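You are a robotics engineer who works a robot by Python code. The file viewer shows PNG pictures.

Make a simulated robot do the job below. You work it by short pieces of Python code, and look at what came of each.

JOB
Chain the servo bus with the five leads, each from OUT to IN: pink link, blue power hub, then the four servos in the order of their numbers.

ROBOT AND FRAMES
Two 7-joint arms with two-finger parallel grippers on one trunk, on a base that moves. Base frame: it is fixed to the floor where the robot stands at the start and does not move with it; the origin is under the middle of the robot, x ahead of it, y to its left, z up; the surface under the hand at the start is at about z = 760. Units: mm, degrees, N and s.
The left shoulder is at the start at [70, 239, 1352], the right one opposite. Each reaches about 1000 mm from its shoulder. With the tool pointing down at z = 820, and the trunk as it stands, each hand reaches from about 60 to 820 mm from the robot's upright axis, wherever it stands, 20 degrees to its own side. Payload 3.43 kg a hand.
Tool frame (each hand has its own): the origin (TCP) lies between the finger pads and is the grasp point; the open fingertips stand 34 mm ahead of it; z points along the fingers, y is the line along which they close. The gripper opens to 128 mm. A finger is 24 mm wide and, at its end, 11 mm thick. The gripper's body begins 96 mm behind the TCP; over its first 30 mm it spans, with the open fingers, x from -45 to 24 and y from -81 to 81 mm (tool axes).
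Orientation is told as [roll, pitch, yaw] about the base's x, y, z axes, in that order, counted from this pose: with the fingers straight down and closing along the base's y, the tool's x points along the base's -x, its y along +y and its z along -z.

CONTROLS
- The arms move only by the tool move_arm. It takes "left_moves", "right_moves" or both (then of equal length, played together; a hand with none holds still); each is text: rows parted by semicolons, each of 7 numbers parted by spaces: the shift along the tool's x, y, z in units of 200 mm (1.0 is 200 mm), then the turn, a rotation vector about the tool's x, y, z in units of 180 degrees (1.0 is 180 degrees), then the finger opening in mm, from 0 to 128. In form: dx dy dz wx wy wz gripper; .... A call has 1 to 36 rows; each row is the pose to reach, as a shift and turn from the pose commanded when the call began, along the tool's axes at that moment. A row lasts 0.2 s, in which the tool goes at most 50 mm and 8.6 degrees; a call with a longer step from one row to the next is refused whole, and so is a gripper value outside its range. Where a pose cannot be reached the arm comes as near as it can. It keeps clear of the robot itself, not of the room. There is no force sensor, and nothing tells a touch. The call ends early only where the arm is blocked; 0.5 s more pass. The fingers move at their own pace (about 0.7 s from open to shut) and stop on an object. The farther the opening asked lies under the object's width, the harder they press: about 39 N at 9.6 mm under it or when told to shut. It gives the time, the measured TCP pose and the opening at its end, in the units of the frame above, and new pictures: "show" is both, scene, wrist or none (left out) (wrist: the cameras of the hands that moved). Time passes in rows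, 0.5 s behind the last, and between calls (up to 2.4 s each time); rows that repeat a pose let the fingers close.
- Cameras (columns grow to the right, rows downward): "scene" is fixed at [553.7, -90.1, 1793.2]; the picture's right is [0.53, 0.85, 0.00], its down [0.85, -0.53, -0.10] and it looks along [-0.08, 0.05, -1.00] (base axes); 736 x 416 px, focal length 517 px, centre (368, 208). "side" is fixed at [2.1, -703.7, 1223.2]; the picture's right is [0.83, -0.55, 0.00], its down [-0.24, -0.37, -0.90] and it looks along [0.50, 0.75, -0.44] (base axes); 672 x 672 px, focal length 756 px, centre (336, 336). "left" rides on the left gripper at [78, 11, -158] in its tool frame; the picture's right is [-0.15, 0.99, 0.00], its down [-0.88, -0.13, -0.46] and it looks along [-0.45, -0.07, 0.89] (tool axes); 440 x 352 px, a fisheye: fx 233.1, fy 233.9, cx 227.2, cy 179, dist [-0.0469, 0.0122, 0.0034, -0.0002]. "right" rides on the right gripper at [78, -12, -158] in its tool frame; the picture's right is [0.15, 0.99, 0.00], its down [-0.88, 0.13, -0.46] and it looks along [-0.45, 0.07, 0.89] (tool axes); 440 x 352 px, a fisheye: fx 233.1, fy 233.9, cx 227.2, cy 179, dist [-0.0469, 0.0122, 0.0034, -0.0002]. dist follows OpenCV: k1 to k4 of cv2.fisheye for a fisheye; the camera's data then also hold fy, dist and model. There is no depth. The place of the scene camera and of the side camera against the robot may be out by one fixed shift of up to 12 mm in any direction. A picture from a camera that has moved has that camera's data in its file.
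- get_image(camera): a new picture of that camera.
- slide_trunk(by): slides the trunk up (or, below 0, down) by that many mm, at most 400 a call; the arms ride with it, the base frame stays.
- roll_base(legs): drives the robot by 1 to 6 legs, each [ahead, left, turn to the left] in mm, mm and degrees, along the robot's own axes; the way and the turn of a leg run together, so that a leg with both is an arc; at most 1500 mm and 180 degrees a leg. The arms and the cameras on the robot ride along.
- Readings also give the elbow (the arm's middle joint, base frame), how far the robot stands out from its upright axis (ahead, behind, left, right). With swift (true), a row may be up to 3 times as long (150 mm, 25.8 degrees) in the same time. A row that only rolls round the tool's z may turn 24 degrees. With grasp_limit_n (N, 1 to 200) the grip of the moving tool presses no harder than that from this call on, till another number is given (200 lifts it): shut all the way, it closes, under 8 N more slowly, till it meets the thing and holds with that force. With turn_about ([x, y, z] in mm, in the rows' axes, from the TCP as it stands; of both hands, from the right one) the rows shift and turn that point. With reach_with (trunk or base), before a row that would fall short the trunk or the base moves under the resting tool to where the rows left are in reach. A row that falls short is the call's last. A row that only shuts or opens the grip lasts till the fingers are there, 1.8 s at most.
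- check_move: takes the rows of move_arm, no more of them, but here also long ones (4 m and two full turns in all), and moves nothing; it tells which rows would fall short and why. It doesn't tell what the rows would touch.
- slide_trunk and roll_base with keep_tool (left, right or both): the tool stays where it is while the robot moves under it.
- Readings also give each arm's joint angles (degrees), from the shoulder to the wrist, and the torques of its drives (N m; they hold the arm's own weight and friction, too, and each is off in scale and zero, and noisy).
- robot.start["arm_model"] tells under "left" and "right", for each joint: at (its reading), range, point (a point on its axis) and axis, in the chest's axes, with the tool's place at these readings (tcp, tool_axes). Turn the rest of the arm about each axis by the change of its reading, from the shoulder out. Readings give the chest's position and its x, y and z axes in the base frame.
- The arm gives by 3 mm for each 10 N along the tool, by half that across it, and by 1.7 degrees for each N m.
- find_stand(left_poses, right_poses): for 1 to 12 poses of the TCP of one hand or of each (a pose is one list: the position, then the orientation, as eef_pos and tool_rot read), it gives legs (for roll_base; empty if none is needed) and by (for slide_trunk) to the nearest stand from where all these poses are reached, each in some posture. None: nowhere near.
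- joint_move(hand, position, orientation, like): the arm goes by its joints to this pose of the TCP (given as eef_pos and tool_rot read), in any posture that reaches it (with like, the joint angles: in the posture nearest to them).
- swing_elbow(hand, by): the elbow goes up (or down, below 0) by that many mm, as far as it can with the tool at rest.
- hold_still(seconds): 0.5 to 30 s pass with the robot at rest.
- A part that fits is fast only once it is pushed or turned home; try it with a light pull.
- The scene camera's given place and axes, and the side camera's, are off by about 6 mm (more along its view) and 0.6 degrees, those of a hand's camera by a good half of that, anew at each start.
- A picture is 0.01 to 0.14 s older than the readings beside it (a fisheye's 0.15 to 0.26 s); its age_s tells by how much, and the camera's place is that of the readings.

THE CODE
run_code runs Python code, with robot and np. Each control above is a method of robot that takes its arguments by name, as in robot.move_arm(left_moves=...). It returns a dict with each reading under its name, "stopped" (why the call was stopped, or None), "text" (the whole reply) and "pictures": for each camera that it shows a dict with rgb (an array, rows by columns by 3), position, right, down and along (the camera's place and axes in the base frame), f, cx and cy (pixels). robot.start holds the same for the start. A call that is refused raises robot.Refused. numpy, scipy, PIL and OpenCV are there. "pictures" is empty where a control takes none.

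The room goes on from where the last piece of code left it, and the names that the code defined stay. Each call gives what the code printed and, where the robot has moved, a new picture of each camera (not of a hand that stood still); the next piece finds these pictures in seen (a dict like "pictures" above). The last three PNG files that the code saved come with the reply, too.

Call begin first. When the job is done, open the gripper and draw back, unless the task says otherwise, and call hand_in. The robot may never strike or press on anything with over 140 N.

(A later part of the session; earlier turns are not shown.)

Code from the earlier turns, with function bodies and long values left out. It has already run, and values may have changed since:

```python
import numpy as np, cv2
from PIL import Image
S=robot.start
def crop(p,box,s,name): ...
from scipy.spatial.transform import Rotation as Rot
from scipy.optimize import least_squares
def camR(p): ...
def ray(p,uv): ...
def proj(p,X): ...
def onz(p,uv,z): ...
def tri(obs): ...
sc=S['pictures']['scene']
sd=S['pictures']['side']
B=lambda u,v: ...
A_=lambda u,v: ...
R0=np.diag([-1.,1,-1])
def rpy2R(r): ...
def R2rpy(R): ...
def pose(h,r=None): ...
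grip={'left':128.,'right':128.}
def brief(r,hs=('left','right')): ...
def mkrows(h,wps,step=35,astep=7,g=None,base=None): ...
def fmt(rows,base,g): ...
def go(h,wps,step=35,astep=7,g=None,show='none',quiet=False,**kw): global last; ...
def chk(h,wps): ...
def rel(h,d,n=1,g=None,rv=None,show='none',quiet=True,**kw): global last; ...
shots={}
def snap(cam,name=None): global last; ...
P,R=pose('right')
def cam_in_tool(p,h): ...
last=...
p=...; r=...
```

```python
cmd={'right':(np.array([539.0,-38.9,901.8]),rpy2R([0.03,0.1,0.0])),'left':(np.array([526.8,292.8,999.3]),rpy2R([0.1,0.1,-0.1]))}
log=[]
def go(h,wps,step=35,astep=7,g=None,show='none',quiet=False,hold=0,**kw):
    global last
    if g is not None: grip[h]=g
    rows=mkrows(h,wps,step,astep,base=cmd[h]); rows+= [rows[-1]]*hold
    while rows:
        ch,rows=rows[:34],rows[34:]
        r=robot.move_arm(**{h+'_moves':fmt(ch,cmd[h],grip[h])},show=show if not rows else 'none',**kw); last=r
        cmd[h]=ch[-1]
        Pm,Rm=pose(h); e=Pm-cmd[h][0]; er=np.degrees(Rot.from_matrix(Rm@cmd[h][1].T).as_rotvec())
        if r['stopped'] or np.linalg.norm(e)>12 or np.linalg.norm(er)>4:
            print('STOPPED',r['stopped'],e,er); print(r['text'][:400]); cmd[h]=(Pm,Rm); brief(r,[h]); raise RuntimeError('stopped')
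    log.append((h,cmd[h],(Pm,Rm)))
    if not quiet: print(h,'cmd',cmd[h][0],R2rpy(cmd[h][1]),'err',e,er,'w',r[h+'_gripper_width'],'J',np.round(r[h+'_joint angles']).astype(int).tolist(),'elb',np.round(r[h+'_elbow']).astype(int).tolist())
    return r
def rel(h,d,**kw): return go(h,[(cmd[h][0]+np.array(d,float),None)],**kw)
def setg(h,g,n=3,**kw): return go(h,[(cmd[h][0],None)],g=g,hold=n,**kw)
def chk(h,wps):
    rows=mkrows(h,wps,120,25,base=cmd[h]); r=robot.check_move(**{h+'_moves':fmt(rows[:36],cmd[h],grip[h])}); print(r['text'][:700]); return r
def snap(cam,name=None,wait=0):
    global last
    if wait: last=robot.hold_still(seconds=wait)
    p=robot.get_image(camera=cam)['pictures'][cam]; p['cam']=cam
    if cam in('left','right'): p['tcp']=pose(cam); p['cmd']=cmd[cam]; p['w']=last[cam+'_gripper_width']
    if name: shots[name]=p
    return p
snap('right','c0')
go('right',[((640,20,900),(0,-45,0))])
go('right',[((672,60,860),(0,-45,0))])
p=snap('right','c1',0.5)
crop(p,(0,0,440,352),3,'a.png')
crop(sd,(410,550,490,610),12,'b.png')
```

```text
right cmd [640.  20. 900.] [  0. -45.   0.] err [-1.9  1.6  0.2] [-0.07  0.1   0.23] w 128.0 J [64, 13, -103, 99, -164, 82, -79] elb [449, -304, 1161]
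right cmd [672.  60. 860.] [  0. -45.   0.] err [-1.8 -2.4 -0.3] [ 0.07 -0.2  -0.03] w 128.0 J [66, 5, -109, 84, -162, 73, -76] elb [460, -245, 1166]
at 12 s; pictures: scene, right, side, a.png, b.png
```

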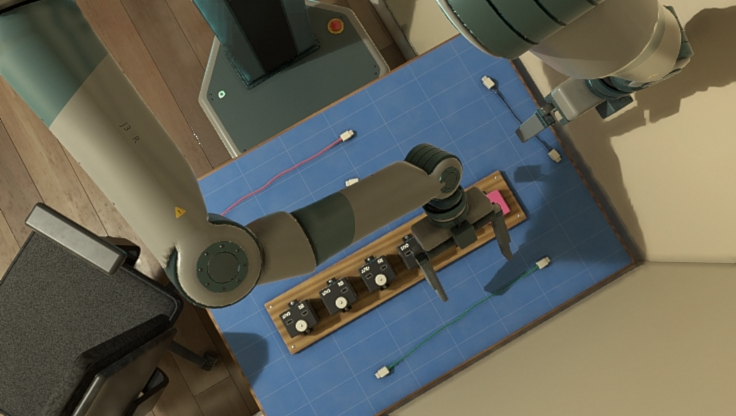

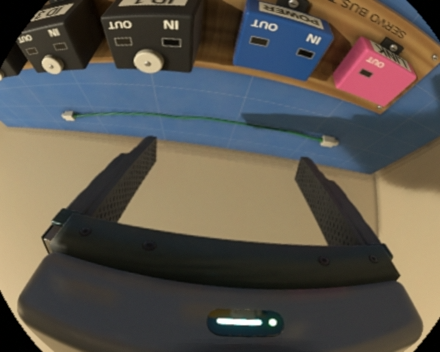

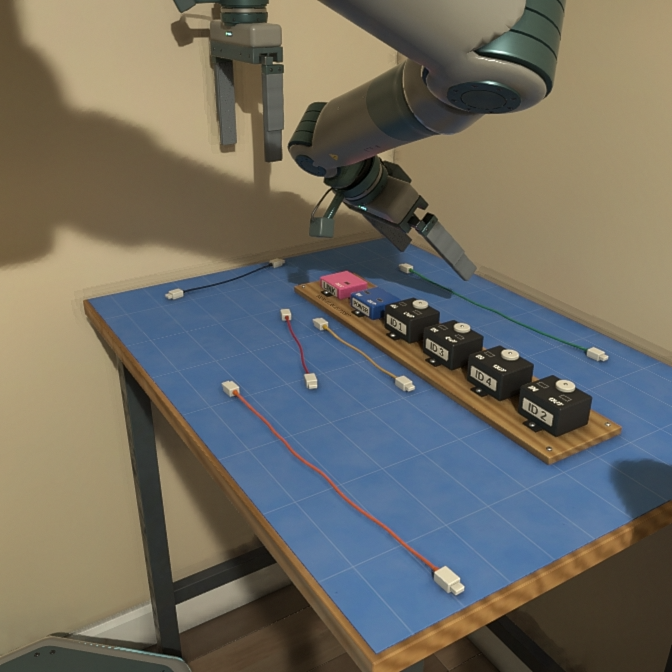

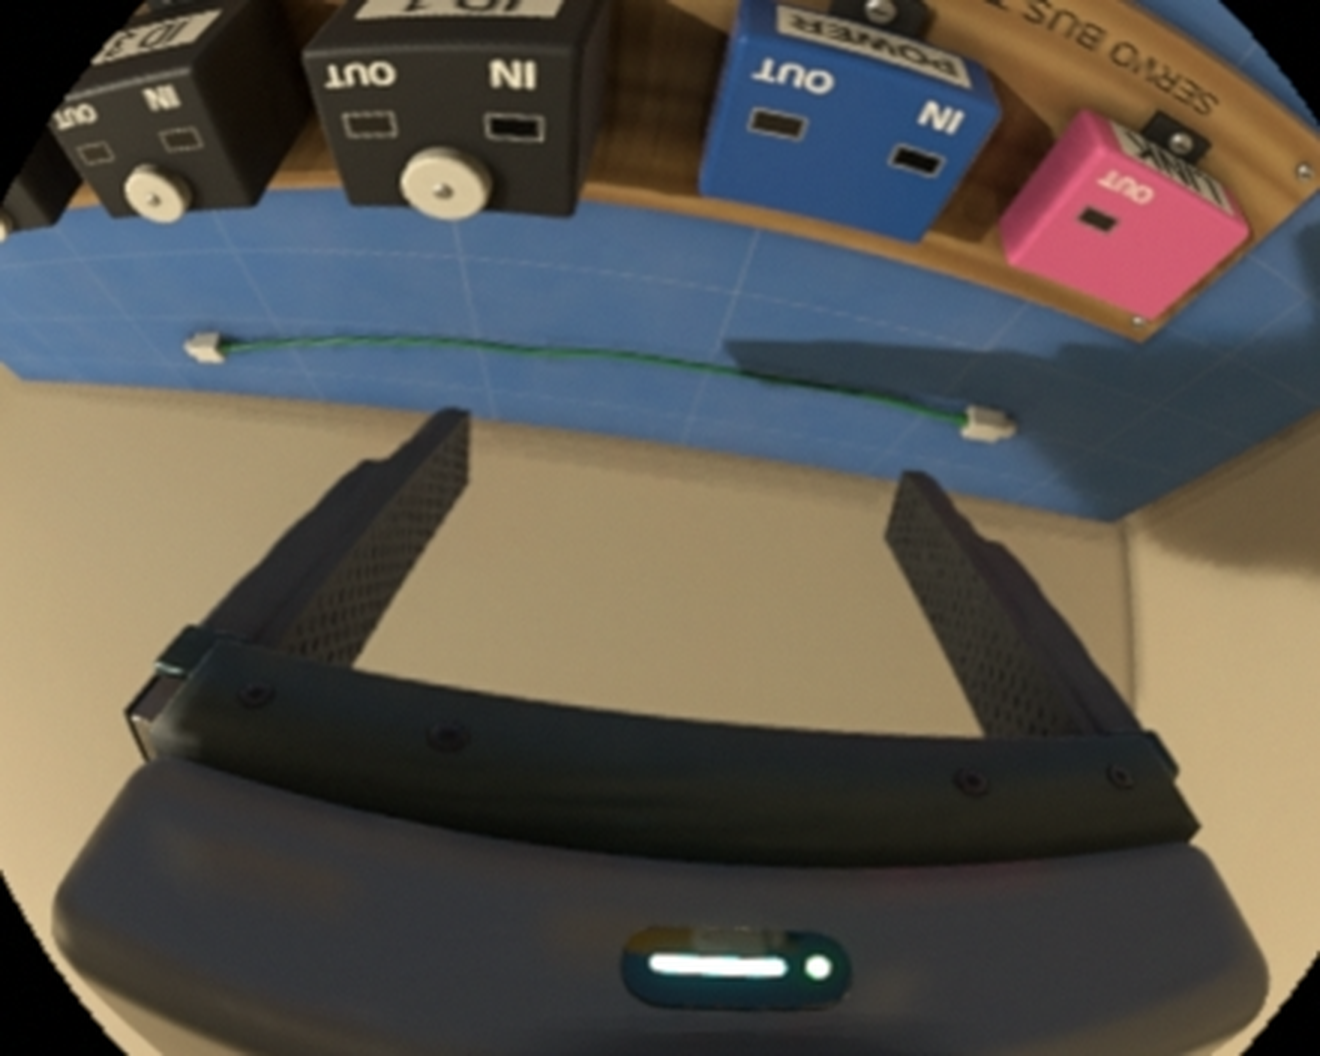

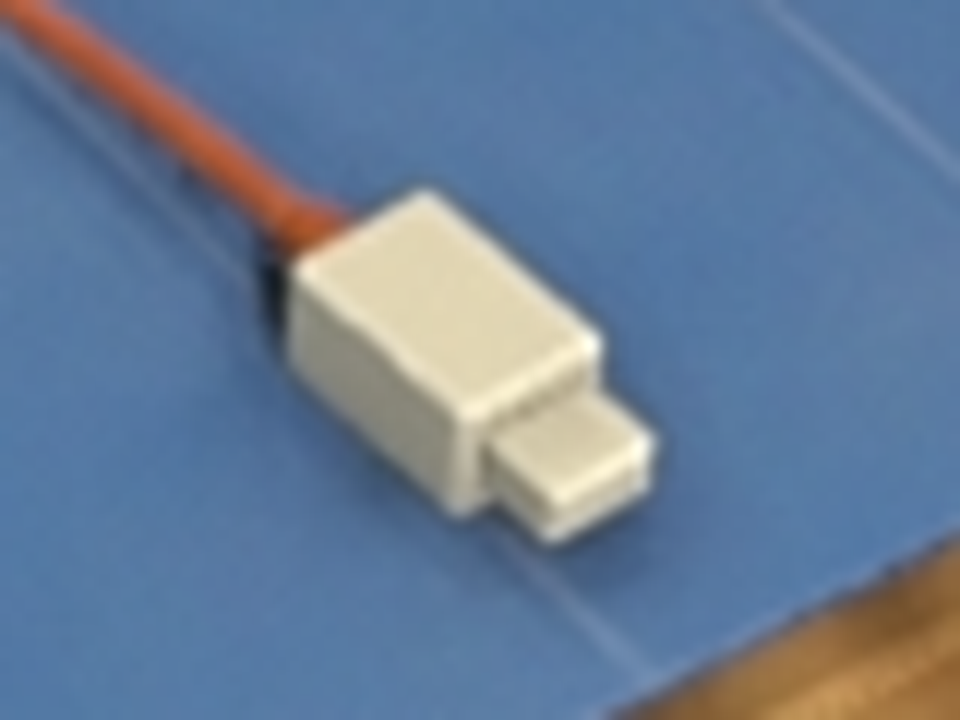

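```python
for i,y in enumerate([0,-70,-150,-240]):
    go('right',[((668,y,862),(0,-45,0))]); snap('right','c%d'%(i+2),0.5)
i=6
for P,r in [((600,-250,880),(0,-40,0)),((600,-130,880),(0,-40,0)),((600,-10,880),(0,-40,0)),((600,80,875),(0,-40,0)),
            ((650,90,885),(0,-15,0)),((650,-10,890),(0,-15,-30)),((640,-130,890),(0,0,25)),((640,-250,890),(0,-10,0)),((620,-180,900),(25,0,0)),((620,-20,900),(25,10,-40))]:
    go('right',[(P,r)]); snap('right','c%d'%i,0.5); i+=1
ims=[shots['c%d'%k]['rgb'][:260] for k in range(16)]
Image.fromarray(np.vstack([np.hstack(ims[k*4:k*4+4]) for k in range(4)])).save('a.png')
```

```text
right cmd [668.   0. 862.] [  0. -45.   0.] err [ 0.   1.6 -0.3] [ 0.14 -0.2   0.14] w 128.0 J [69, 12, -114, 92, -162, 72, -71] elb [463, -297, 1189]
right cmd [668. -70. 862.] [  0. -45.   0.] err [-0.9 -0.8 -1. ] [ 0.21 -0.2   0.11] w 128.0 J [71, 20, -117, 97, -165, 68, -70] elb [455, -356, 1202]
STOPPED None [ 0.1 14.1  0.9] [ 0.14 -0.2   0.04]
time_s: 16.9
left_eef_pos: [526.7, 293.2, 999.2]
left_tool_rot: [0.1, 0.1, -0.1]
left_gripper_width: 128.0
left_joint angles: [114.5, -23.5, 146.3, 115.7, 85.5, 40.0, 101.5]
left_joint torques: [25.17, 0.92, -4.01, -1.45, -0.19, -0.11, -0.04]
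left_elbow: [444.9, 85.2, 1493.6]
right_eef_pos: [668.1, -135.9, 862.9]
right_tool_rot: [0.2, -45.2, -0.1]
right_gripper_width: 128.0
right_joint angles: [88
t=16.9 stop=None
 right P=[668.1, -135.9, 862.9] rpy=[0.2, -45.2, -0.1] w=128.0 J=[88, 14, -146, 101, -164, 59, -43] elb=[490, -329, 1312]
Traceback (most recent call last):
  File "code7", line 3, in <module>
    go('right',[((668,y,862),(0,-45,0))]); snap('right','c%d'%(i+2),0.5)
    ~~^^^^^^^^^^^^^^^^^^^^^^^^^^^^^^^^^^^
  File "code6", line 14, in go
    print('STOPPED',r['stopped'],e,er); print(r['text'][:400]); cmd[h]=(Pm,Rm); brief(r,[h]); raise RuntimeError('stopped')
                                                                                              ^^^^^^^^^^^^^^^^^^^^^^^^^^^^^
RuntimeError: stopped
at 17 s; pictures: scene, right, side
```

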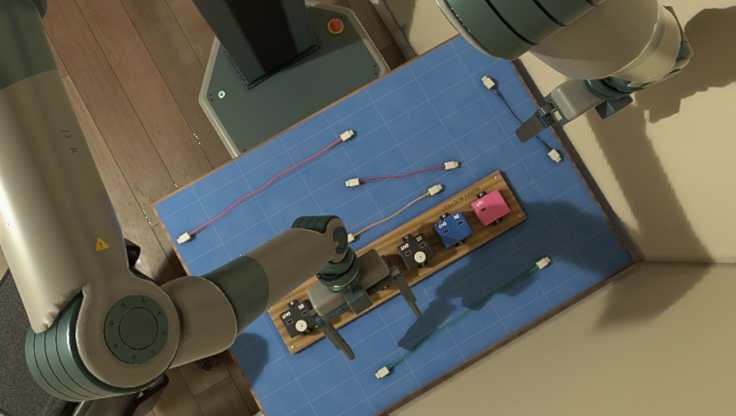

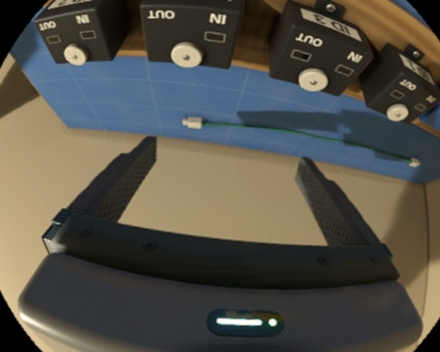

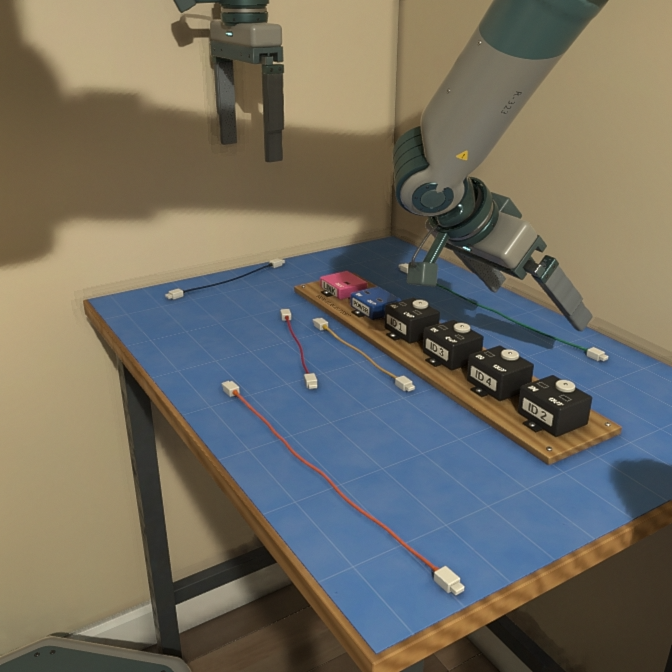

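```python
AM=S['arm_model']
def fk(h,q,chest=None,full=False):
    m=AM[h]; R=np.eye(3); t=np.zeros(3); pts=[]
    for i in range(7):
        pt=np.array(m['point'][i]); ax=np.array(m['axis'][i]); ax=ax/np.linalg.norm(ax)
        pts.append(R@pt+t)
        Ri=Rot.from_rotvec(ax*np.radians(q[i]-m['at'][i])).as_matrix(); ti=pt-Ri@pt
        t=R@ti+t; R=R@Ri
    P=R@np.array(m['tcp'])+t; Rt=R@np.array(m['tool_axes']).T
    Cp=np.array(last['chest position']) if chest is None else chest; Cr=np.array(last['chest axes']).T
    if full: return Cr@P+Cp,Cr@Rt,np.array(pts)@Cr.T+Cp
    return Cr@P+Cp,Cr@Rt
P,R,pts=fk('right',last['right_joint angles'],full=True); print(P,R2rpy(R),last['right_eef_pos'],pts)
def ik(h,P,R,q0,w=0.02,chest=None):
    rg=np.array(AM[h]['range']); q0=np.clip(np.array(q0,float),rg[:,0]+4.1,rg[:,1]-4.1)
    if np.ndim(R)==1: R=rpy2R(R)
    def f(q):
        p,r=fk(h,q,chest); return np.r_[p-P,300*Rot.from_matrix(r@R.T).as_rotvec(),w*(q-q0)]
    s=least_squares(f,q0,bounds=(rg[:,0]+4,rg[:,1]-4)); return s.x,np.linalg.norm(s.fun[:6])
qf=[66,30,-92,100,17,-73,100]
def tcp_from_tip(tip,r): return np.array(tip,float)-34*rpy2R(r)[:,2]
for n,tip,r in [('ins link',(590,148,815),(0,-35,0)),('ins 2out',(575,-274,830),(0,-35,0)),('down',(500,-50,800),(0,0,0)),
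   ('pick +y nose',(500,90,780),(0,55,-90)),('pick -y nose',(500,-100,780),(0,55,90)),('pick -x nose',(450,50,780),(0,55,0)),('pick +x nose',(720,50,780),(0,55,180)),
   ('green +y',(741,196,780),(0,55,-90)),('green -y',(751,-178,780),(0,55,90)),('red -y',(342,-361,780),(0,55,90)),('red +y',(320,5,780),(0,55,-90))]:
    P=tcp_from_tip(tip,r)
    for q0 in [qf,[66,30,-92,100,-120,73,-90]]:
        best=[]
        for d7 in (0,-120,120):
            q,e=ik('right',P,r,np.array(q0)+[0,0,0,0,0,0,d7]); best.append((e,q))
        e,q=min(best,key=lambda a:round(a[0],0))
        print(n,'e%.1f'%e,np.round(q),'elbow',np.round(fk('right',q,full=True)[2][3]))
```

```text
[ 664.82 -135.38  866.41] [  0.06 -45.43  -0.  ] [668.1, -135.9, 862.9] [[  70.5  -162.4  1353.26]
 [  70.5  -238.5  1353.34]
 [ 195.11 -270.08 1348.93]
 [ 489.17 -325.95 1311.51]
 [ 513.18 -268.19 1217.92]
 [ 496.66 -135.67 1032.01]
 [ 535.86 -135.65  993.43]]
ins link e0.0 [ 56.  -3. -99.  83.  21. -83.  97.] elbow [ 419. -182. 1109.]
ins link e0.0 [  61.   -4. -106.   83. -154.   81.  -77.] elbow [ 437. -174. 1138.]
ins 2out e0.0 [  59.   52. -103.  117.   15.  -63.   91.] elbow [ 313. -558. 1200.]
ins 2out e11.7 [  40.   52.  -76.  116. -160.   66. -107.] elbow [ 260. -559. 1139.]
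down e0.0 [ 58.  22. -92. 100.  58. -81.  80.] elbow [ 418. -371. 1138.]
down e0.0 [  63.   22.  -99.  100. -119.   77.  -97.] elbow [ 433. -369. 1162.]
pick +y nose e0.0 [ 27.  22. -59.  86.  81. -47. 118.] elbow [ 272. -373.  998.]
pick +y nose e0.0 [ 34.  25. -70.  86. -93.  38. -60.] elbow [ 303. -391. 1025.]
pick -y nose e0.0 [  60.   -9. -118.   59.   64. -111.   -8.] elbow [ 425. -146. 1129.]
pick -y nose e10.5 [  59.  -10. -117.   55. -118.  111.  168.] elbow [ 419. -139. 1122.]
pick -x nose e15.0 [  53.  -18.  -53.   10.   61. -110.   28.] elbow [ 399.  -81. 1126.]
pick -x nose e15.1 [  54.  -17.  -77.   10.  -94.  108. -151.] elbow [ 399.  -81. 1126.]
pick +x nose e0.0 [  63.   -0. -122.   71.    8.  -66.  -61.] elbow [ 445. -210. 1144.]
pick +x nose e1.3 [  73.   -9. -143.   70. -160.   63.  136.] elbow [ 464. -153. 1203.]
green +y e42.2 [ 54. -14. -26.  10.  77. -56.  78.] elbow [ 420. -122. 1132.]
green +y e42.3 [  55.  -12.  -60.   10.  -69.   52. -102.] elbow [ 420. -122. 1132.]
green -y e62.3 [ 59. -15. -93.  10.  32. -87. -50.] elbow [ 416.  -97. 1140.]
green -y e62.3 [  59.  -15. -102.   10. -139.   86.  130.] elbow [ 416.  -97. 1140.]
red -y e0.0 [  63.   24. -134.  108.   58. -107.   18.] elbow [ 419. -388. 1151.]
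red -y e0.0 [  67.   19. -141.  108. -117.  100. -158.] elbow [ 439. -362. 1171.]
red +y e0.0 [ 25.  44. -82. 112.  67. -24. 137.] elbow [ 212. -513. 1055.]
red +y e0.0 [  19.   43.  -74.  112. -111.   28.  -47.] elbow [ 190. -509. 1042.]
at 17 s; pictures: none, as the robot has not moved
```

```python
snap('right','c4')
go('right',[((600,-110,960),(0,-30,0)),((480,-130,1020),(0,0,0))])
q=np.array(last['right_joint angles'])
qn,e=ik('right',cmd['right'][0],(0,0,0),[60,35,-92,110,58,-85,80]); print(qn,e)
try:
    r=robot.joint_move(hand='right',position=[480,-130,1020],orientation=[0,0,0],like=[float(v) for v in qn]); last=r; print(r['text'])
    cmd['right']=(np.array([480.,-130,1020]),rpy2R([0,0,0]))
except robot.Refused as ex: print('refused',ex)
```

```text
right cmd [ 480. -130. 1020.] [0. 0. 0.] err [ 0.8  3.8 -0.2] [-0.1  0.  -0.1] w 128.0 J [104, 28, -125, 123, -94, 60, -88] elb [455, -412, 1429]
[ 71.85  35.68 -83.68 122.14  75.2  -94.02  85.1 ] 0.002326460769474673
time_s: 24.7
left_eef_pos: [526.6, 292.9, 999.3]
left_tool_rot: [0.1, 0.1, -0.1]
left_gripper_width: 128.0
left_joint angles: [114.6, -23.5, 146.3, 115.7, 85.2, 40.1, 101.7]
left_joint torques: [24.76, 0.85, -3.33, -2.46, -0.05, -0.16, -0.19]
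left_elbow: [445.3, 87.2, 1492.4]
right_eef_pos: [480.6, -128.9, 1020.1]
right_tool_rot: [0.0, 0.0, -0.1]
right_gripper_width: 128.0
right_joint angles: [71.5, 35.5, -83.1, 123.0, 75.0, -94.8, 86.0]
right_joint torques: [22.38, 0.67, 10.0, 1.07, 0.01, -0.21, 0.19]
right_elbow: [420.9, -462.5, 1239.1]
trunk travel left (down, up): [-832.0, 108.0]
robot x, y, heading: [2.1, -1.2, -0.3]
stands out: [575.0, 299.0, 373.0, 534.0]
chest position: [5.6, -0.7, 1351.8]
chest axes: [[1.0, 0.0, -0.0042], [0.0, 1.0, 0.0007], [0.0042, -0.0007, 1.0]]
at 25 s; pictures: scene, right, side
```

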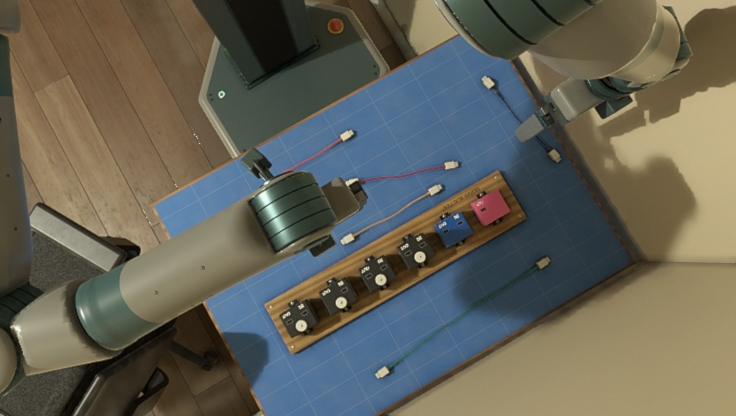

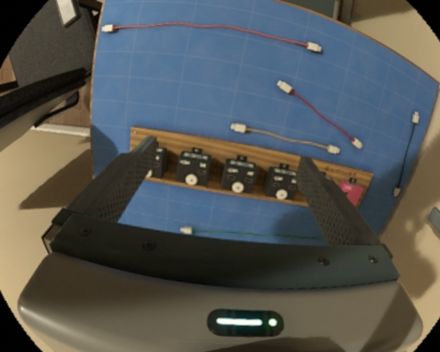

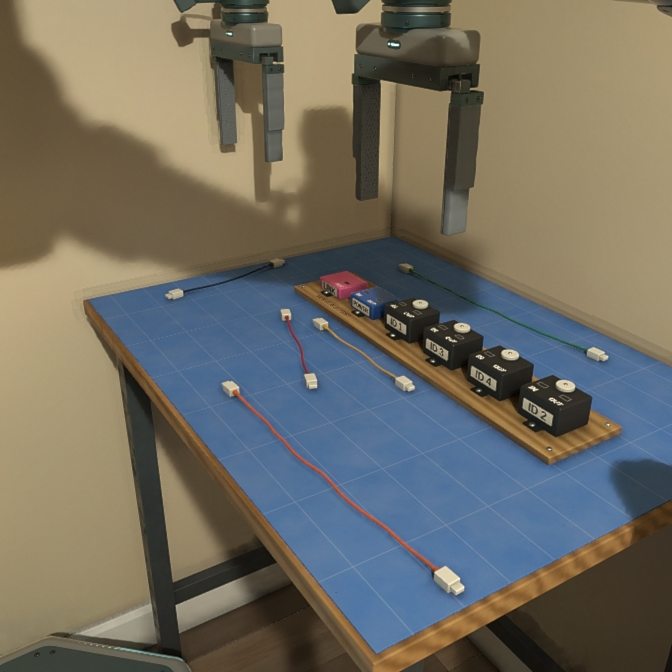

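```python
snap('right','hi0',0.5)
i=5
for P,r in [((620,-240,900),(0,-35,0)),((668,-240,865),(0,-45,0)),((600,-250,880),(0,-40,0)),((600,-130,880),(0,-40,0)),((600,-10,880),(0,-40,0)),((600,80,875),(0,-40,0)),
            ((650,85,885),(0,-15,0)),((650,-10,890),(0,-15,-30)),((640,-130,890),(0,0,25)),((640,-250,890),(0,-10,0)),((620,-180,905),(25,0,0)),((620,-20,905),(25,10,-40)),((560,20,900),(35,0,-70))]:
    go('right',[(P,r)]); snap('right','c%d'%i,0.5); i+=1
ims=[shots['c%d'%k]['rgb'][:260] for k in range(2,18)]
Image.fromarray(np.vstack([np.hstack(ims[k*4:k*4+4]) for k in range(4)])).save('a.png')
```

```text
right cmd [ 620. -240.  900.] [  0. -35.   0.] err [0.  0.2 1.6] [ 0.   0.3 -0.1] w 128.0 J [57, 47, -89, 113, 25, -68, 79] elb [338, -530, 1179]
right cmd [ 668. -240.  865.] [  0. -45.   0.] err [-1.2  2.5  0.2] [ 0.07  0.1  -0.13] w 128.0 J [52, 44, -88, 103, 9, -60, 84] elb [335, -513, 1150]
right cmd [ 600. -250.  880.] [  0. -40.   0.] err [ 0.5  0.5 -1.5] [ 0.31 -0.2  -0.04] w 128.0 J [51, 49, -89, 115, 13, -66, 84] elb [309, -541, 1158]
right cmd [ 600. -130.  880.] [  0. -40.   0.] err [ 1.7  1.1 -0.2] [ 0.08 -0.   -0.34] w 128.0 J [52, 34, -89, 112, 12, -79, 87] elb [366, -454, 1121]
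right cmd [600. -10. 880.] [  0. -40.   0.] err [ 0.   0.3 -0.2] [ 0.15 -0.   -0.27] w 128.0 J [52, 18, -89, 104, 12, -86, 88] elb [394, -341, 1094]
right cmd [600.  80. 875.] [  0. -40.   0.] err [ 0.7 -0.2 -2. ] [ 0.15 -0.   -0.17] w 128.0 J [52, 6, -90, 94, 11, -88, 90] elb [406, -256, 1083]
right cmd [650.  85. 885.] [  0. -15.   0.] err [ 0.4 -0.3 -0.7] [-0.1   0.1  -0.33] w 128.0 J [58, 2, -78, 74, 43, -85, 70] elb [439, -220, 1133]
right cmd [650. -10. 890.] [  0. -15. -30.] err [-0.9  1.  -1.5] [ 0.02  0.22 -0.03] w 128.0 J [55, 9, -72, 81, 39, -95, 94] elb [426, -273, 1117]
right cmd [ 640. -130.  890.] [ 0.  0. 25.] err [ 0.8 -0.9 -1.2] [0.14 0.18 0.1 ] w 128.0 J [60, 25, -75, 83, 63, -88, 30] elb [421, -392, 1155]
right cmd [ 640. -250.  890.] [ -0. -10.  -0.] err [-0.4 -1.  -0.2] [ 0.1  -0.1  -0.18] w 128.0 J [54, 40, -70, 94, 55, -81, 51] elb [359, -490, 1153]
right cmd [ 620. -180.  905.] [25.  0.  0.] err [ 0.8 -0.3  0.6] [ 0.2  0.1 -0.1] w 128.0 J [50, 39, -61, 89, 79, -73, 40] elb [348, -481, 1137]
right cmd [620. -20. 905.] [ 25.  10. -40.] err [ 0.6 -0.4  0.9] [0.06 0.08 0.2 ] w 128.0 J [47, 24, -61, 94, 58, -72, 98] elb [378, -386, 1087]
right cmd [560.  20. 900.] [ 35.   0. -70.] err [-0.5  0.7 -0.4] [-0.13  0.06 -0.2 ] w 128.0 J [35, 17, -65, 112, 12, -86, 141] elb [318, -336, 1015]
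at 52 s; pictures: scene, right, side, a.png
```

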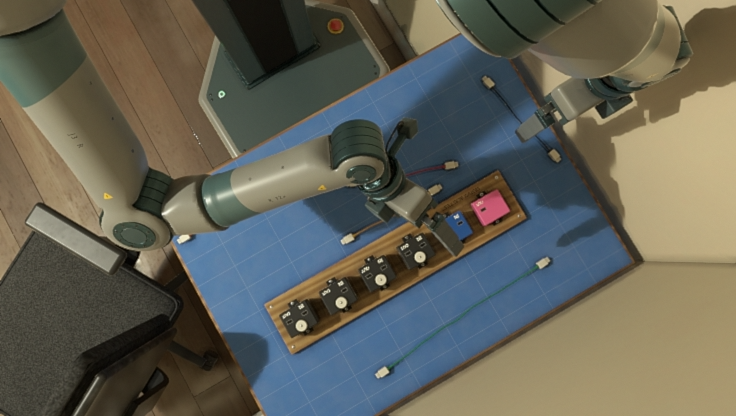

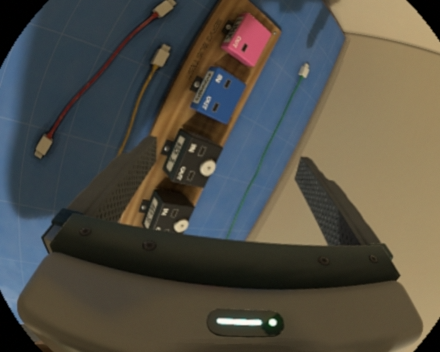

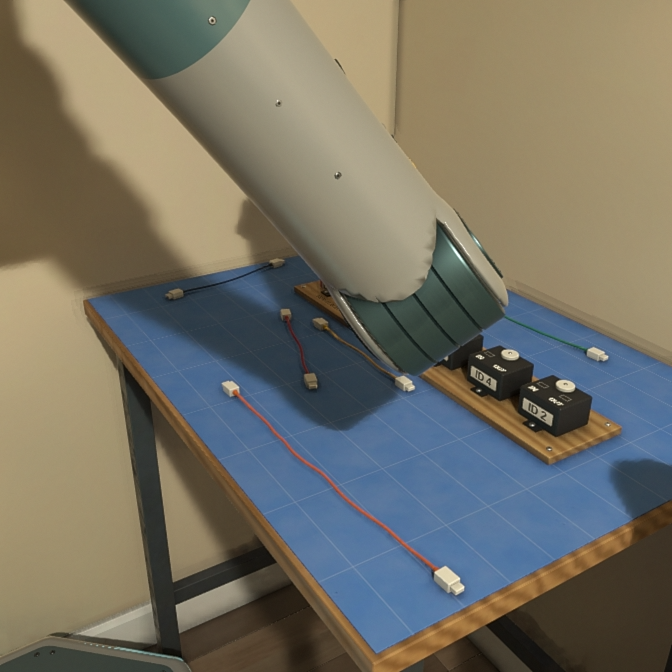

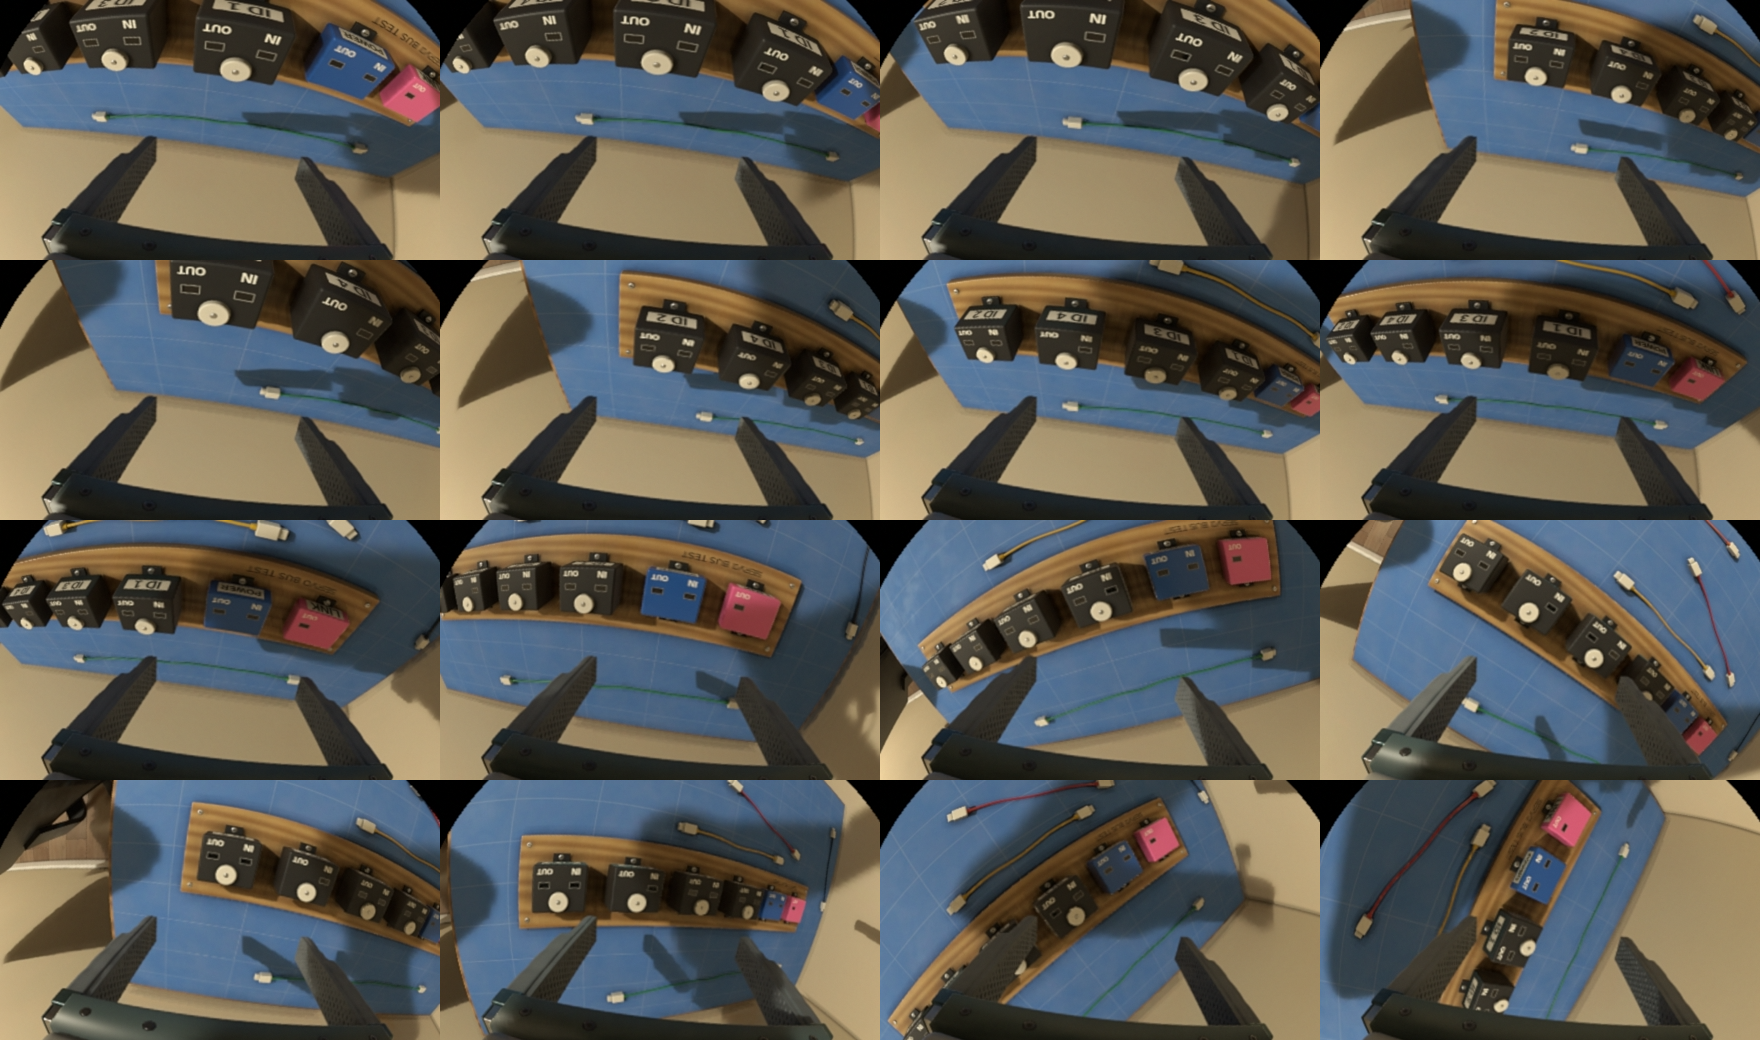

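```python
c=lambda k:shots['c%d'%k]
for n,o in [('1in',[(1,(171.5,42.5)),(2,(266,52)),(12,(230,70)),(11,(164,68))]),('pwout',[(1,(259,41.5)),(2,(338,62)),(12,(285,57)),(11,(220,75))]),('pwin',[(1,(305.5,53.5)),(2,(371,77)),(12,(311,54)),(11,(250,77))]),('link',[(1,(366,73)),(2,(410,95)),(12,(355,39)),(11,(298,87))]),
            ('2in',[(6,(244,37)),(14,(247,80)),(15,(135,104)),(8,(117,81))]),('2out',[(6,(191,31)),(14,(213,75)),(15,(104,105)),(8,(90,80))])]:
    X,e=tri([(c(k),np.array(uv,float)) for k,uv in o]); print(n,X,np.array(e).ravel())
def sample(p,X,gray=False,img=None):
    uv=proj(p,X).astype(np.float32); im=p['rgb'].astype(np.float32) if img is None else img
    return cv2.remap(im,uv[...,0],uv[...,1],cv2.INTER_CUBIC,borderMode=cv2.BORDER_CONSTANT)
def grid(C,e1,e2,h1,h2,res):
    a=np.arange(-h1*res,h1*res+1)/res; b=np.arange(-h2*res,h2*res+1)/res
    return np.array(C,float)+a[None,:,None]*np.array(e1)+b[:,None,None]*np.array(e2)
ya=np.radians(-2.1); ex=np.array([np.cos(ya),np.sin(ya),0]); ey=np.array([-np.sin(ya),np.cos(ya),0]); ez=np.array([0,0,1.])
def sv(im,name): Image.fromarray(np.clip(im,0,255).astype(np.uint8)).save(name)
```

```text
1in [595.75  11.66 802.08] [ 1.76 -1.06 -0.94  1.05  0.68 -0.35 -1.33 -0.17]
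pwout [602.35  68.13 783.76] [ 2.36  1.38 -4.25  1.1  -0.35 -1.79  0.76 -0.85]
pwin [601.16  98.44 787.85] [-1.83  1.48 -4.53  0.46  1.35 -5.75  0.32  1.61]
link [598.92 150.46 787.65] [-1.18  0.43 -0.95  0.19  0.01 -0.9   1.05 -0.36]
2in [ 583.89 -242.77  805.83] [ 2.6  -2.2  -1.11  1.21  0.15 -0.42 -0.72  0.89]
2out [ 583.98 -275.53  804.43] [ 1.01 -3.63 -0.21  1.27  0.17 -0.2  -0.66  1.46]
at 52 s; pictures: none, as the robot has not moved
```

```python
dev={'link':np.array([600,166,787.]),'pw':np.array([597,81,790.]),'1':np.array([594,-4,804.]),'3':np.array([590.5,-89,804.]),'4':np.array([587.5,-174,804.]),'2':np.array([584,-259,804.])}
rows=[]
for d,ks in [('link',[1,2,10,11,12,16]),('pw',[1,2,10,11,12,16]),('1',[1,2,3,9,11,12]),('3',[2,3,4,8,9,13]),('4',[3,4,6,7,13,14]),('2',[4,5,6,7,14,15])]:
    rows.append(np.hstack([sample(c(k),grid(dev[d],-ey,-ex,35,30,4)) for k in ks]))
sv(np.vstack(rows),'a.png')
```

```text
at 52 s; pictures: a.png
```

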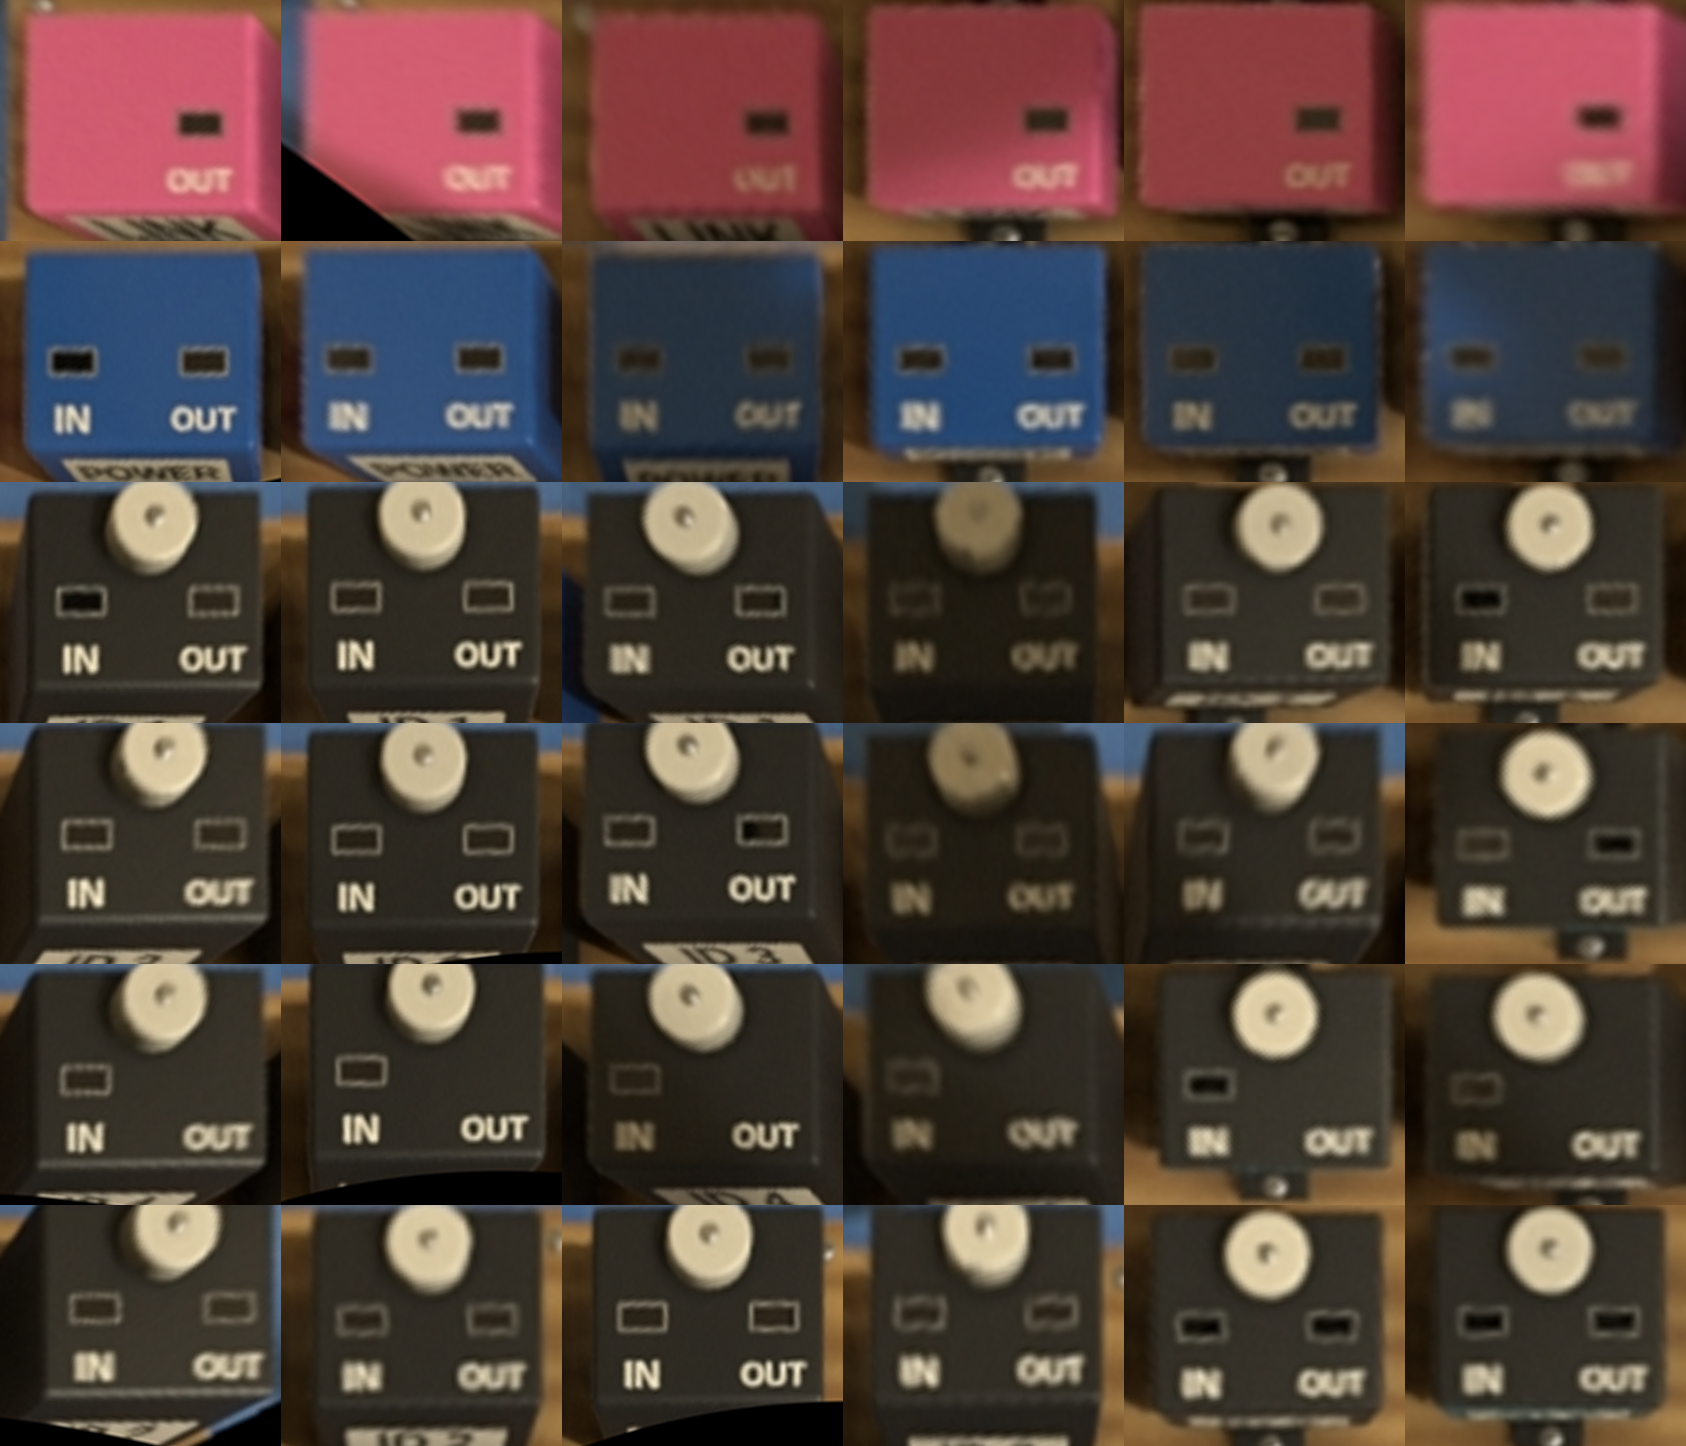

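```python
from scipy import ndimage as ndi
RES=5
def gimg(p):
    if 'g' not in p: p['g']=p['rgb'].astype(np.float32)@np.array([0.3,0.6,0.1],np.float32)
    return p['g']
def patch(p,C,h1,h2,e1=None,e2=None): return sample(p,grid(C,-ey if e1 is None else e1,-ex if e2 is None else e2,h1,h2,RES),img=gimg(p))
def match(big,T):
    r=cv2.matchTemplate(big.astype(np.float32),T.astype(np.float32),cv2.TM_CCOEFF_NORMED)
    j,i=np.unravel_index(r.argmax(),r.shape)
    if j in(0,r.shape[0]-1) or i in (0,r.shape[1]-1): return None,0
    dx=0.5*(r[j,i-1]-r[j,i+1])/(r[j,i-1]-2*r[j,i]+r[j,i+1]); dy=0.5*(r[j-1,i]-r[j+1,i])/(r[j-1,i]-2*r[j,i]+r[j+1,i])
    return np.array([i+dx-(r.shape[1]-1)/2,j+dy-(r.shape[0]-1)/2])/RES,r[j,i]
def rectT(a,b,t,h1=9,h2=6.4,s=0.35):
    g=grid([0,0,0],[1,0,0],[0,1,0],h1,h2,RES); 
    from scipy.special import erf
    bx=lambda x,w:0.5*(erf((x+w)/s/1.414)-erf((x-w)/s/1.414))
    return (bx(g[...,0],a+t/2)*bx(g[...,1],b+t/2)-bx(g[...,0],a-t/2)*bx(g[...,1],b-t/2)).astype(np.float32)
Ts={'in':[],'out':[]}
for k,d in [(2,'1'),(3,'3'),(6,'2')]:
    for io,sg in(('in',1),('out',-1)):
        C=dev[d]+sg*16.5*ey; big=patch(c(k),C,13,10.4)
        best=max((match(big,rectT(a,b,0.6))[1],a,b) for a in np.arange(5.2,6.4,0.1) for b in np.arange(2.8,4,0.1))
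        o,s_=match(big,rectT(best[1],best[2],0.6)); C=C-o[0]*ey-o[1]*ex
        print(k,d,io,C,np.round(best,2)); Ts[io].append(patch(c(k),C-14.4*ex,11,5))
TT={k:np.mean([(a-a.mean())/a.std() for a in v],0).astype(np.float32) for k,v in Ts.items()}
TT['in']=TT['in'][:,15:-15]
sv(np.hstack([np.vstack(Ts['in']),np.vstack(Ts['out'])]).repeat(4,0).repeat(4,1),'a.png')
```

```text
2 1 in [595.86  12.25 804.  ] [0.9 5.8 3.2]
2 1 out [594.84 -20.77 804.  ] [0.91 5.8  3.2 ]
3 3 in [592.05 -72.88 804.  ] [0.91 5.7  3.2 ]
3 3 out [ 590.91 -105.76  804.  ] [0.92 5.8  3.2 ]
6 2 in [ 586.64 -244.12  804.  ] [0.92 5.7  3.2 ]
6 2 out [ 585.57 -276.98  804.  ] [0.92 5.7  3.2 ]
at 52 s; pictures: a.png
```

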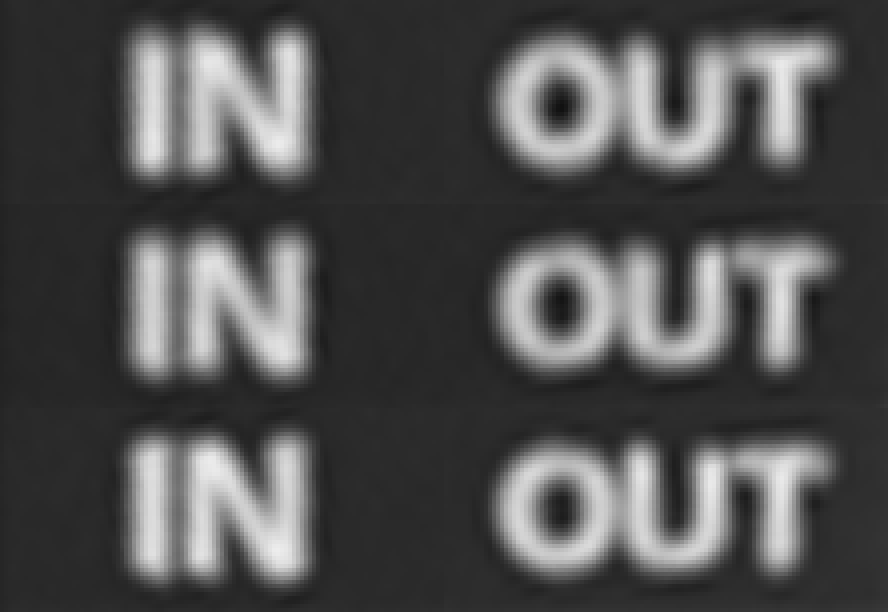

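```python
def corr(p,x):
    q=dict(p); R=Rot.from_rotvec(np.radians(x[3:6])).as_matrix()
    q['position']=p['position']+x[:3]
    for k in('right','down','along'): q[k]=R@p[k]
    return q
def mount(p,m):
    q=dict(p); Rc=camR(p); q['position']=p['position']+Rc@m[:3]; Rn=Rc@Rot.from_rotvec(np.radians(m[3:6])).as_matrix()
    q['right'],q['down'],q['along']=Rn.T; return q
def blurT(T,s): return ndi.gaussian_filter(T,s*RES,mode='nearest') if s>0 else T
def feats(dev):
    F={}
    for d,C in dev.items():
        for io,sg in(('in',1),('out',-1)):
            if not(d=='link' and io=='in'): F[(d,io,'t')]=C+sg*16.5*ey-14.4*ex
            if d in'1234' and not(d=='4' and io=='out') or d=='pw': F[(d,io,'s')]=C+sg*16.5*ey
    return F
def measure(p,F,srch=3.6,thr=0.8):
    out={}
    for k,X in F.items():
        uv=proj(p,X); v=X-p['position']; dist=np.linalg.norm(v)
        if not(8<uv[0]<432 and 8<uv[1]<230) or v@p['along']<0: continue
        J=np.stack([proj(p,X+ex)-uv,proj(p,X+ey)-uv]); mmpp=1/np.linalg.svd(J)[1].min()
        if mmpp>(2.0 if k[2]=='t' else 1.15): continue
        T=blurT(TT[k[1]],0.5*np.sqrt(max(mmpp**2-0.35,0))) if k[2]=='t' else rectT(5.75,3.2,0.6,8,5.4,0.55*mmpp)
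        big=patch(p,X,(T.shape[1]-1)/2/RES+srch,(T.shape[0]-1)/2/RES+srch)
        o,s=match(big,T)
        if o is not None and s>(thr if k[2]=='t' else thr-0.08): out[k]=(proj(p,X-o[0]*ey-o[1]*ex),s)
    return out
names=['r0','ry0','ry1','ry2']+['c%d'%k for k in range(18)]
mnt=np.zeros(6); cx_={n:np.zeros(6) for n in names}; devn=list(dev); dev['1']=np.array([595,-4,804.]);dev['3']=np.array([591.5,-89,804.]);dev['4']=np.array([588.5,-174,804.]);dev['2']=np.array([585.5,-259.5,804.])
for it in range(3):
    obs={n:measure(corr(mount(shots[n],mnt),cx_[n]),feats(dev),srch=4 if it==0 else 2) for n in names}
    def unpack(x): return x[:6],{d:x[6+3*i:9+3*i] for i,d in enumerate(devn)},{n:x[24+6*i:30+6*i] for i,n in enumerate(names)}
    def res(x,split=False):
        m,dv,cc=unpack(x); F=feats(dv); r=[];pr=[m[:3]/3.,m[3:]/0.4]
        for n in names:
            if obs[n]:
                p=corr(mount(shots[n],m),cc[n]); ks=list(obs[n]); r.append(((proj(p,np.array([F[k] for k in ks]))-np.array([obs[n][k][0] for k in ks]))/0.15).ravel())
            pr+= [cc[n][:3]/0.8,cc[n][3:]/0.12]
        return (np.concatenate(r),np.concatenate(pr)) if split else np.concatenate(r+pr)
    x0=np.r_[mnt,np.concatenate([dev[d] for d in devn]),np.concatenate([cx_[n] for n in names])]
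    s=least_squares(res,x0,loss='soft_l1',f_scale=2.0); mnt,dev,cx_=unpack(s.x); r,pr=res(s.x,True)
    print(it,len(r)//2,'rms px',np.sqrt(np.mean(r**2))*0.15,'mount',mnt)
print(np.sqrt(np.diag(np.linalg.inv(s.jac.T@s.jac)))[:24])
for d in dev: print(d,dev[d])
for n in names: print(n,len(obs[n]),cx_[n])
```

```text
0 161 rms px 0.06884941854069405 mount [-1.53 -1.45 -2.82  0.04 -0.06  0.19]
1 174 rms px 0.07294101429225415 mount [-1.56 -1.39 -2.9   0.05 -0.05  0.19]
2 174 rms px 0.07255704311198342 mount [-1.56 -1.39 -2.9   0.05 -0.05  0.19]
[0.72 0.6  0.64 0.1  0.06 0.05 0.63 0.74 0.72 0.6  0.69 0.66 0.58 0.68 0.63 0.57 0.68 0.63 0.58 0.69 0.62 0.59 0.7  0.63]
link [599.31 171.67 784.69]
pw [596.09  84.1  788.7 ]
1 [592.86  -3.44 803.22]
3 [589.63 -90.84 803.29]
4 [ 586.4  -178.18  803.36]
2 [ 583.16 -265.51  803.38]
r0 5 [-0.12 -1.19  0.15 -0.13  0.01 -0.02]
ry0 5 [-0.42 -3.49 -0.84 -0.09  0.08 -0.1 ]
ry1 6 [-1.03  0.36  0.05 -0.01  0.09  0.04]
ry2 7 [-0.96  1.23  0.03 -0.07  0.06  0.03]
c0 6 [-0.58  2.32 -0.11  0.05  0.07  0.03]
c1 9 [ 1.67  3.81 -0.26  0.03 -0.02  0.14]
c2 12 [ 0.91  2.32 -0.73  0.12  0.01  0.05]
c3 12 [ 1.15 -0.05 -0.26  0.07 -0.02  0.09]
c4 12 [-0.24 -1.06 -1.59  0.04  0.04  0.01]
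c5 6 [-0.54 -2.89  1.51 -0.04 -0.01 -0.03]
c6 8 [-0.09 -3.14  0.05 -0.03 -0.02 -0.01]
c7 5 [-0.99 -3.59  0.02 -0.01  0.05 -0.14]
c8 8 [ 0.02 -1.87  0.43  0.01 -0.03 -0.05]
c9 9 [-0.19  1.32  0.52  0.04 -0.01  0.04]
c10 7 [-0.93  4.8   1.24  0.06 -0.01  0.07]
c11 9 [ 0.62  5.   -0.09  0.13 -0.05 -0.  ]
c12 11 [ 0.91  1.1  -0.73  0.03 -0.06  0.05]
c13 10 [ 0.33  0.95 -0.46  0.02 -0.03  0.03]
c14 8 [ 1.35 -3.58 -0.02 -0.12 -0.1  -0.06]
c15 8 [ 0.62 -2.61  0.17 -0.1  -0.06 -0.03]
c16 5 [ 0.38  0.15 -0.1  -0.02 -0.03  0.03]
c17 6 [-1.64  0.32  1.29 -0.01  0.05  0.07]
at 52 s; pictures: none, as the robot has not moved
```

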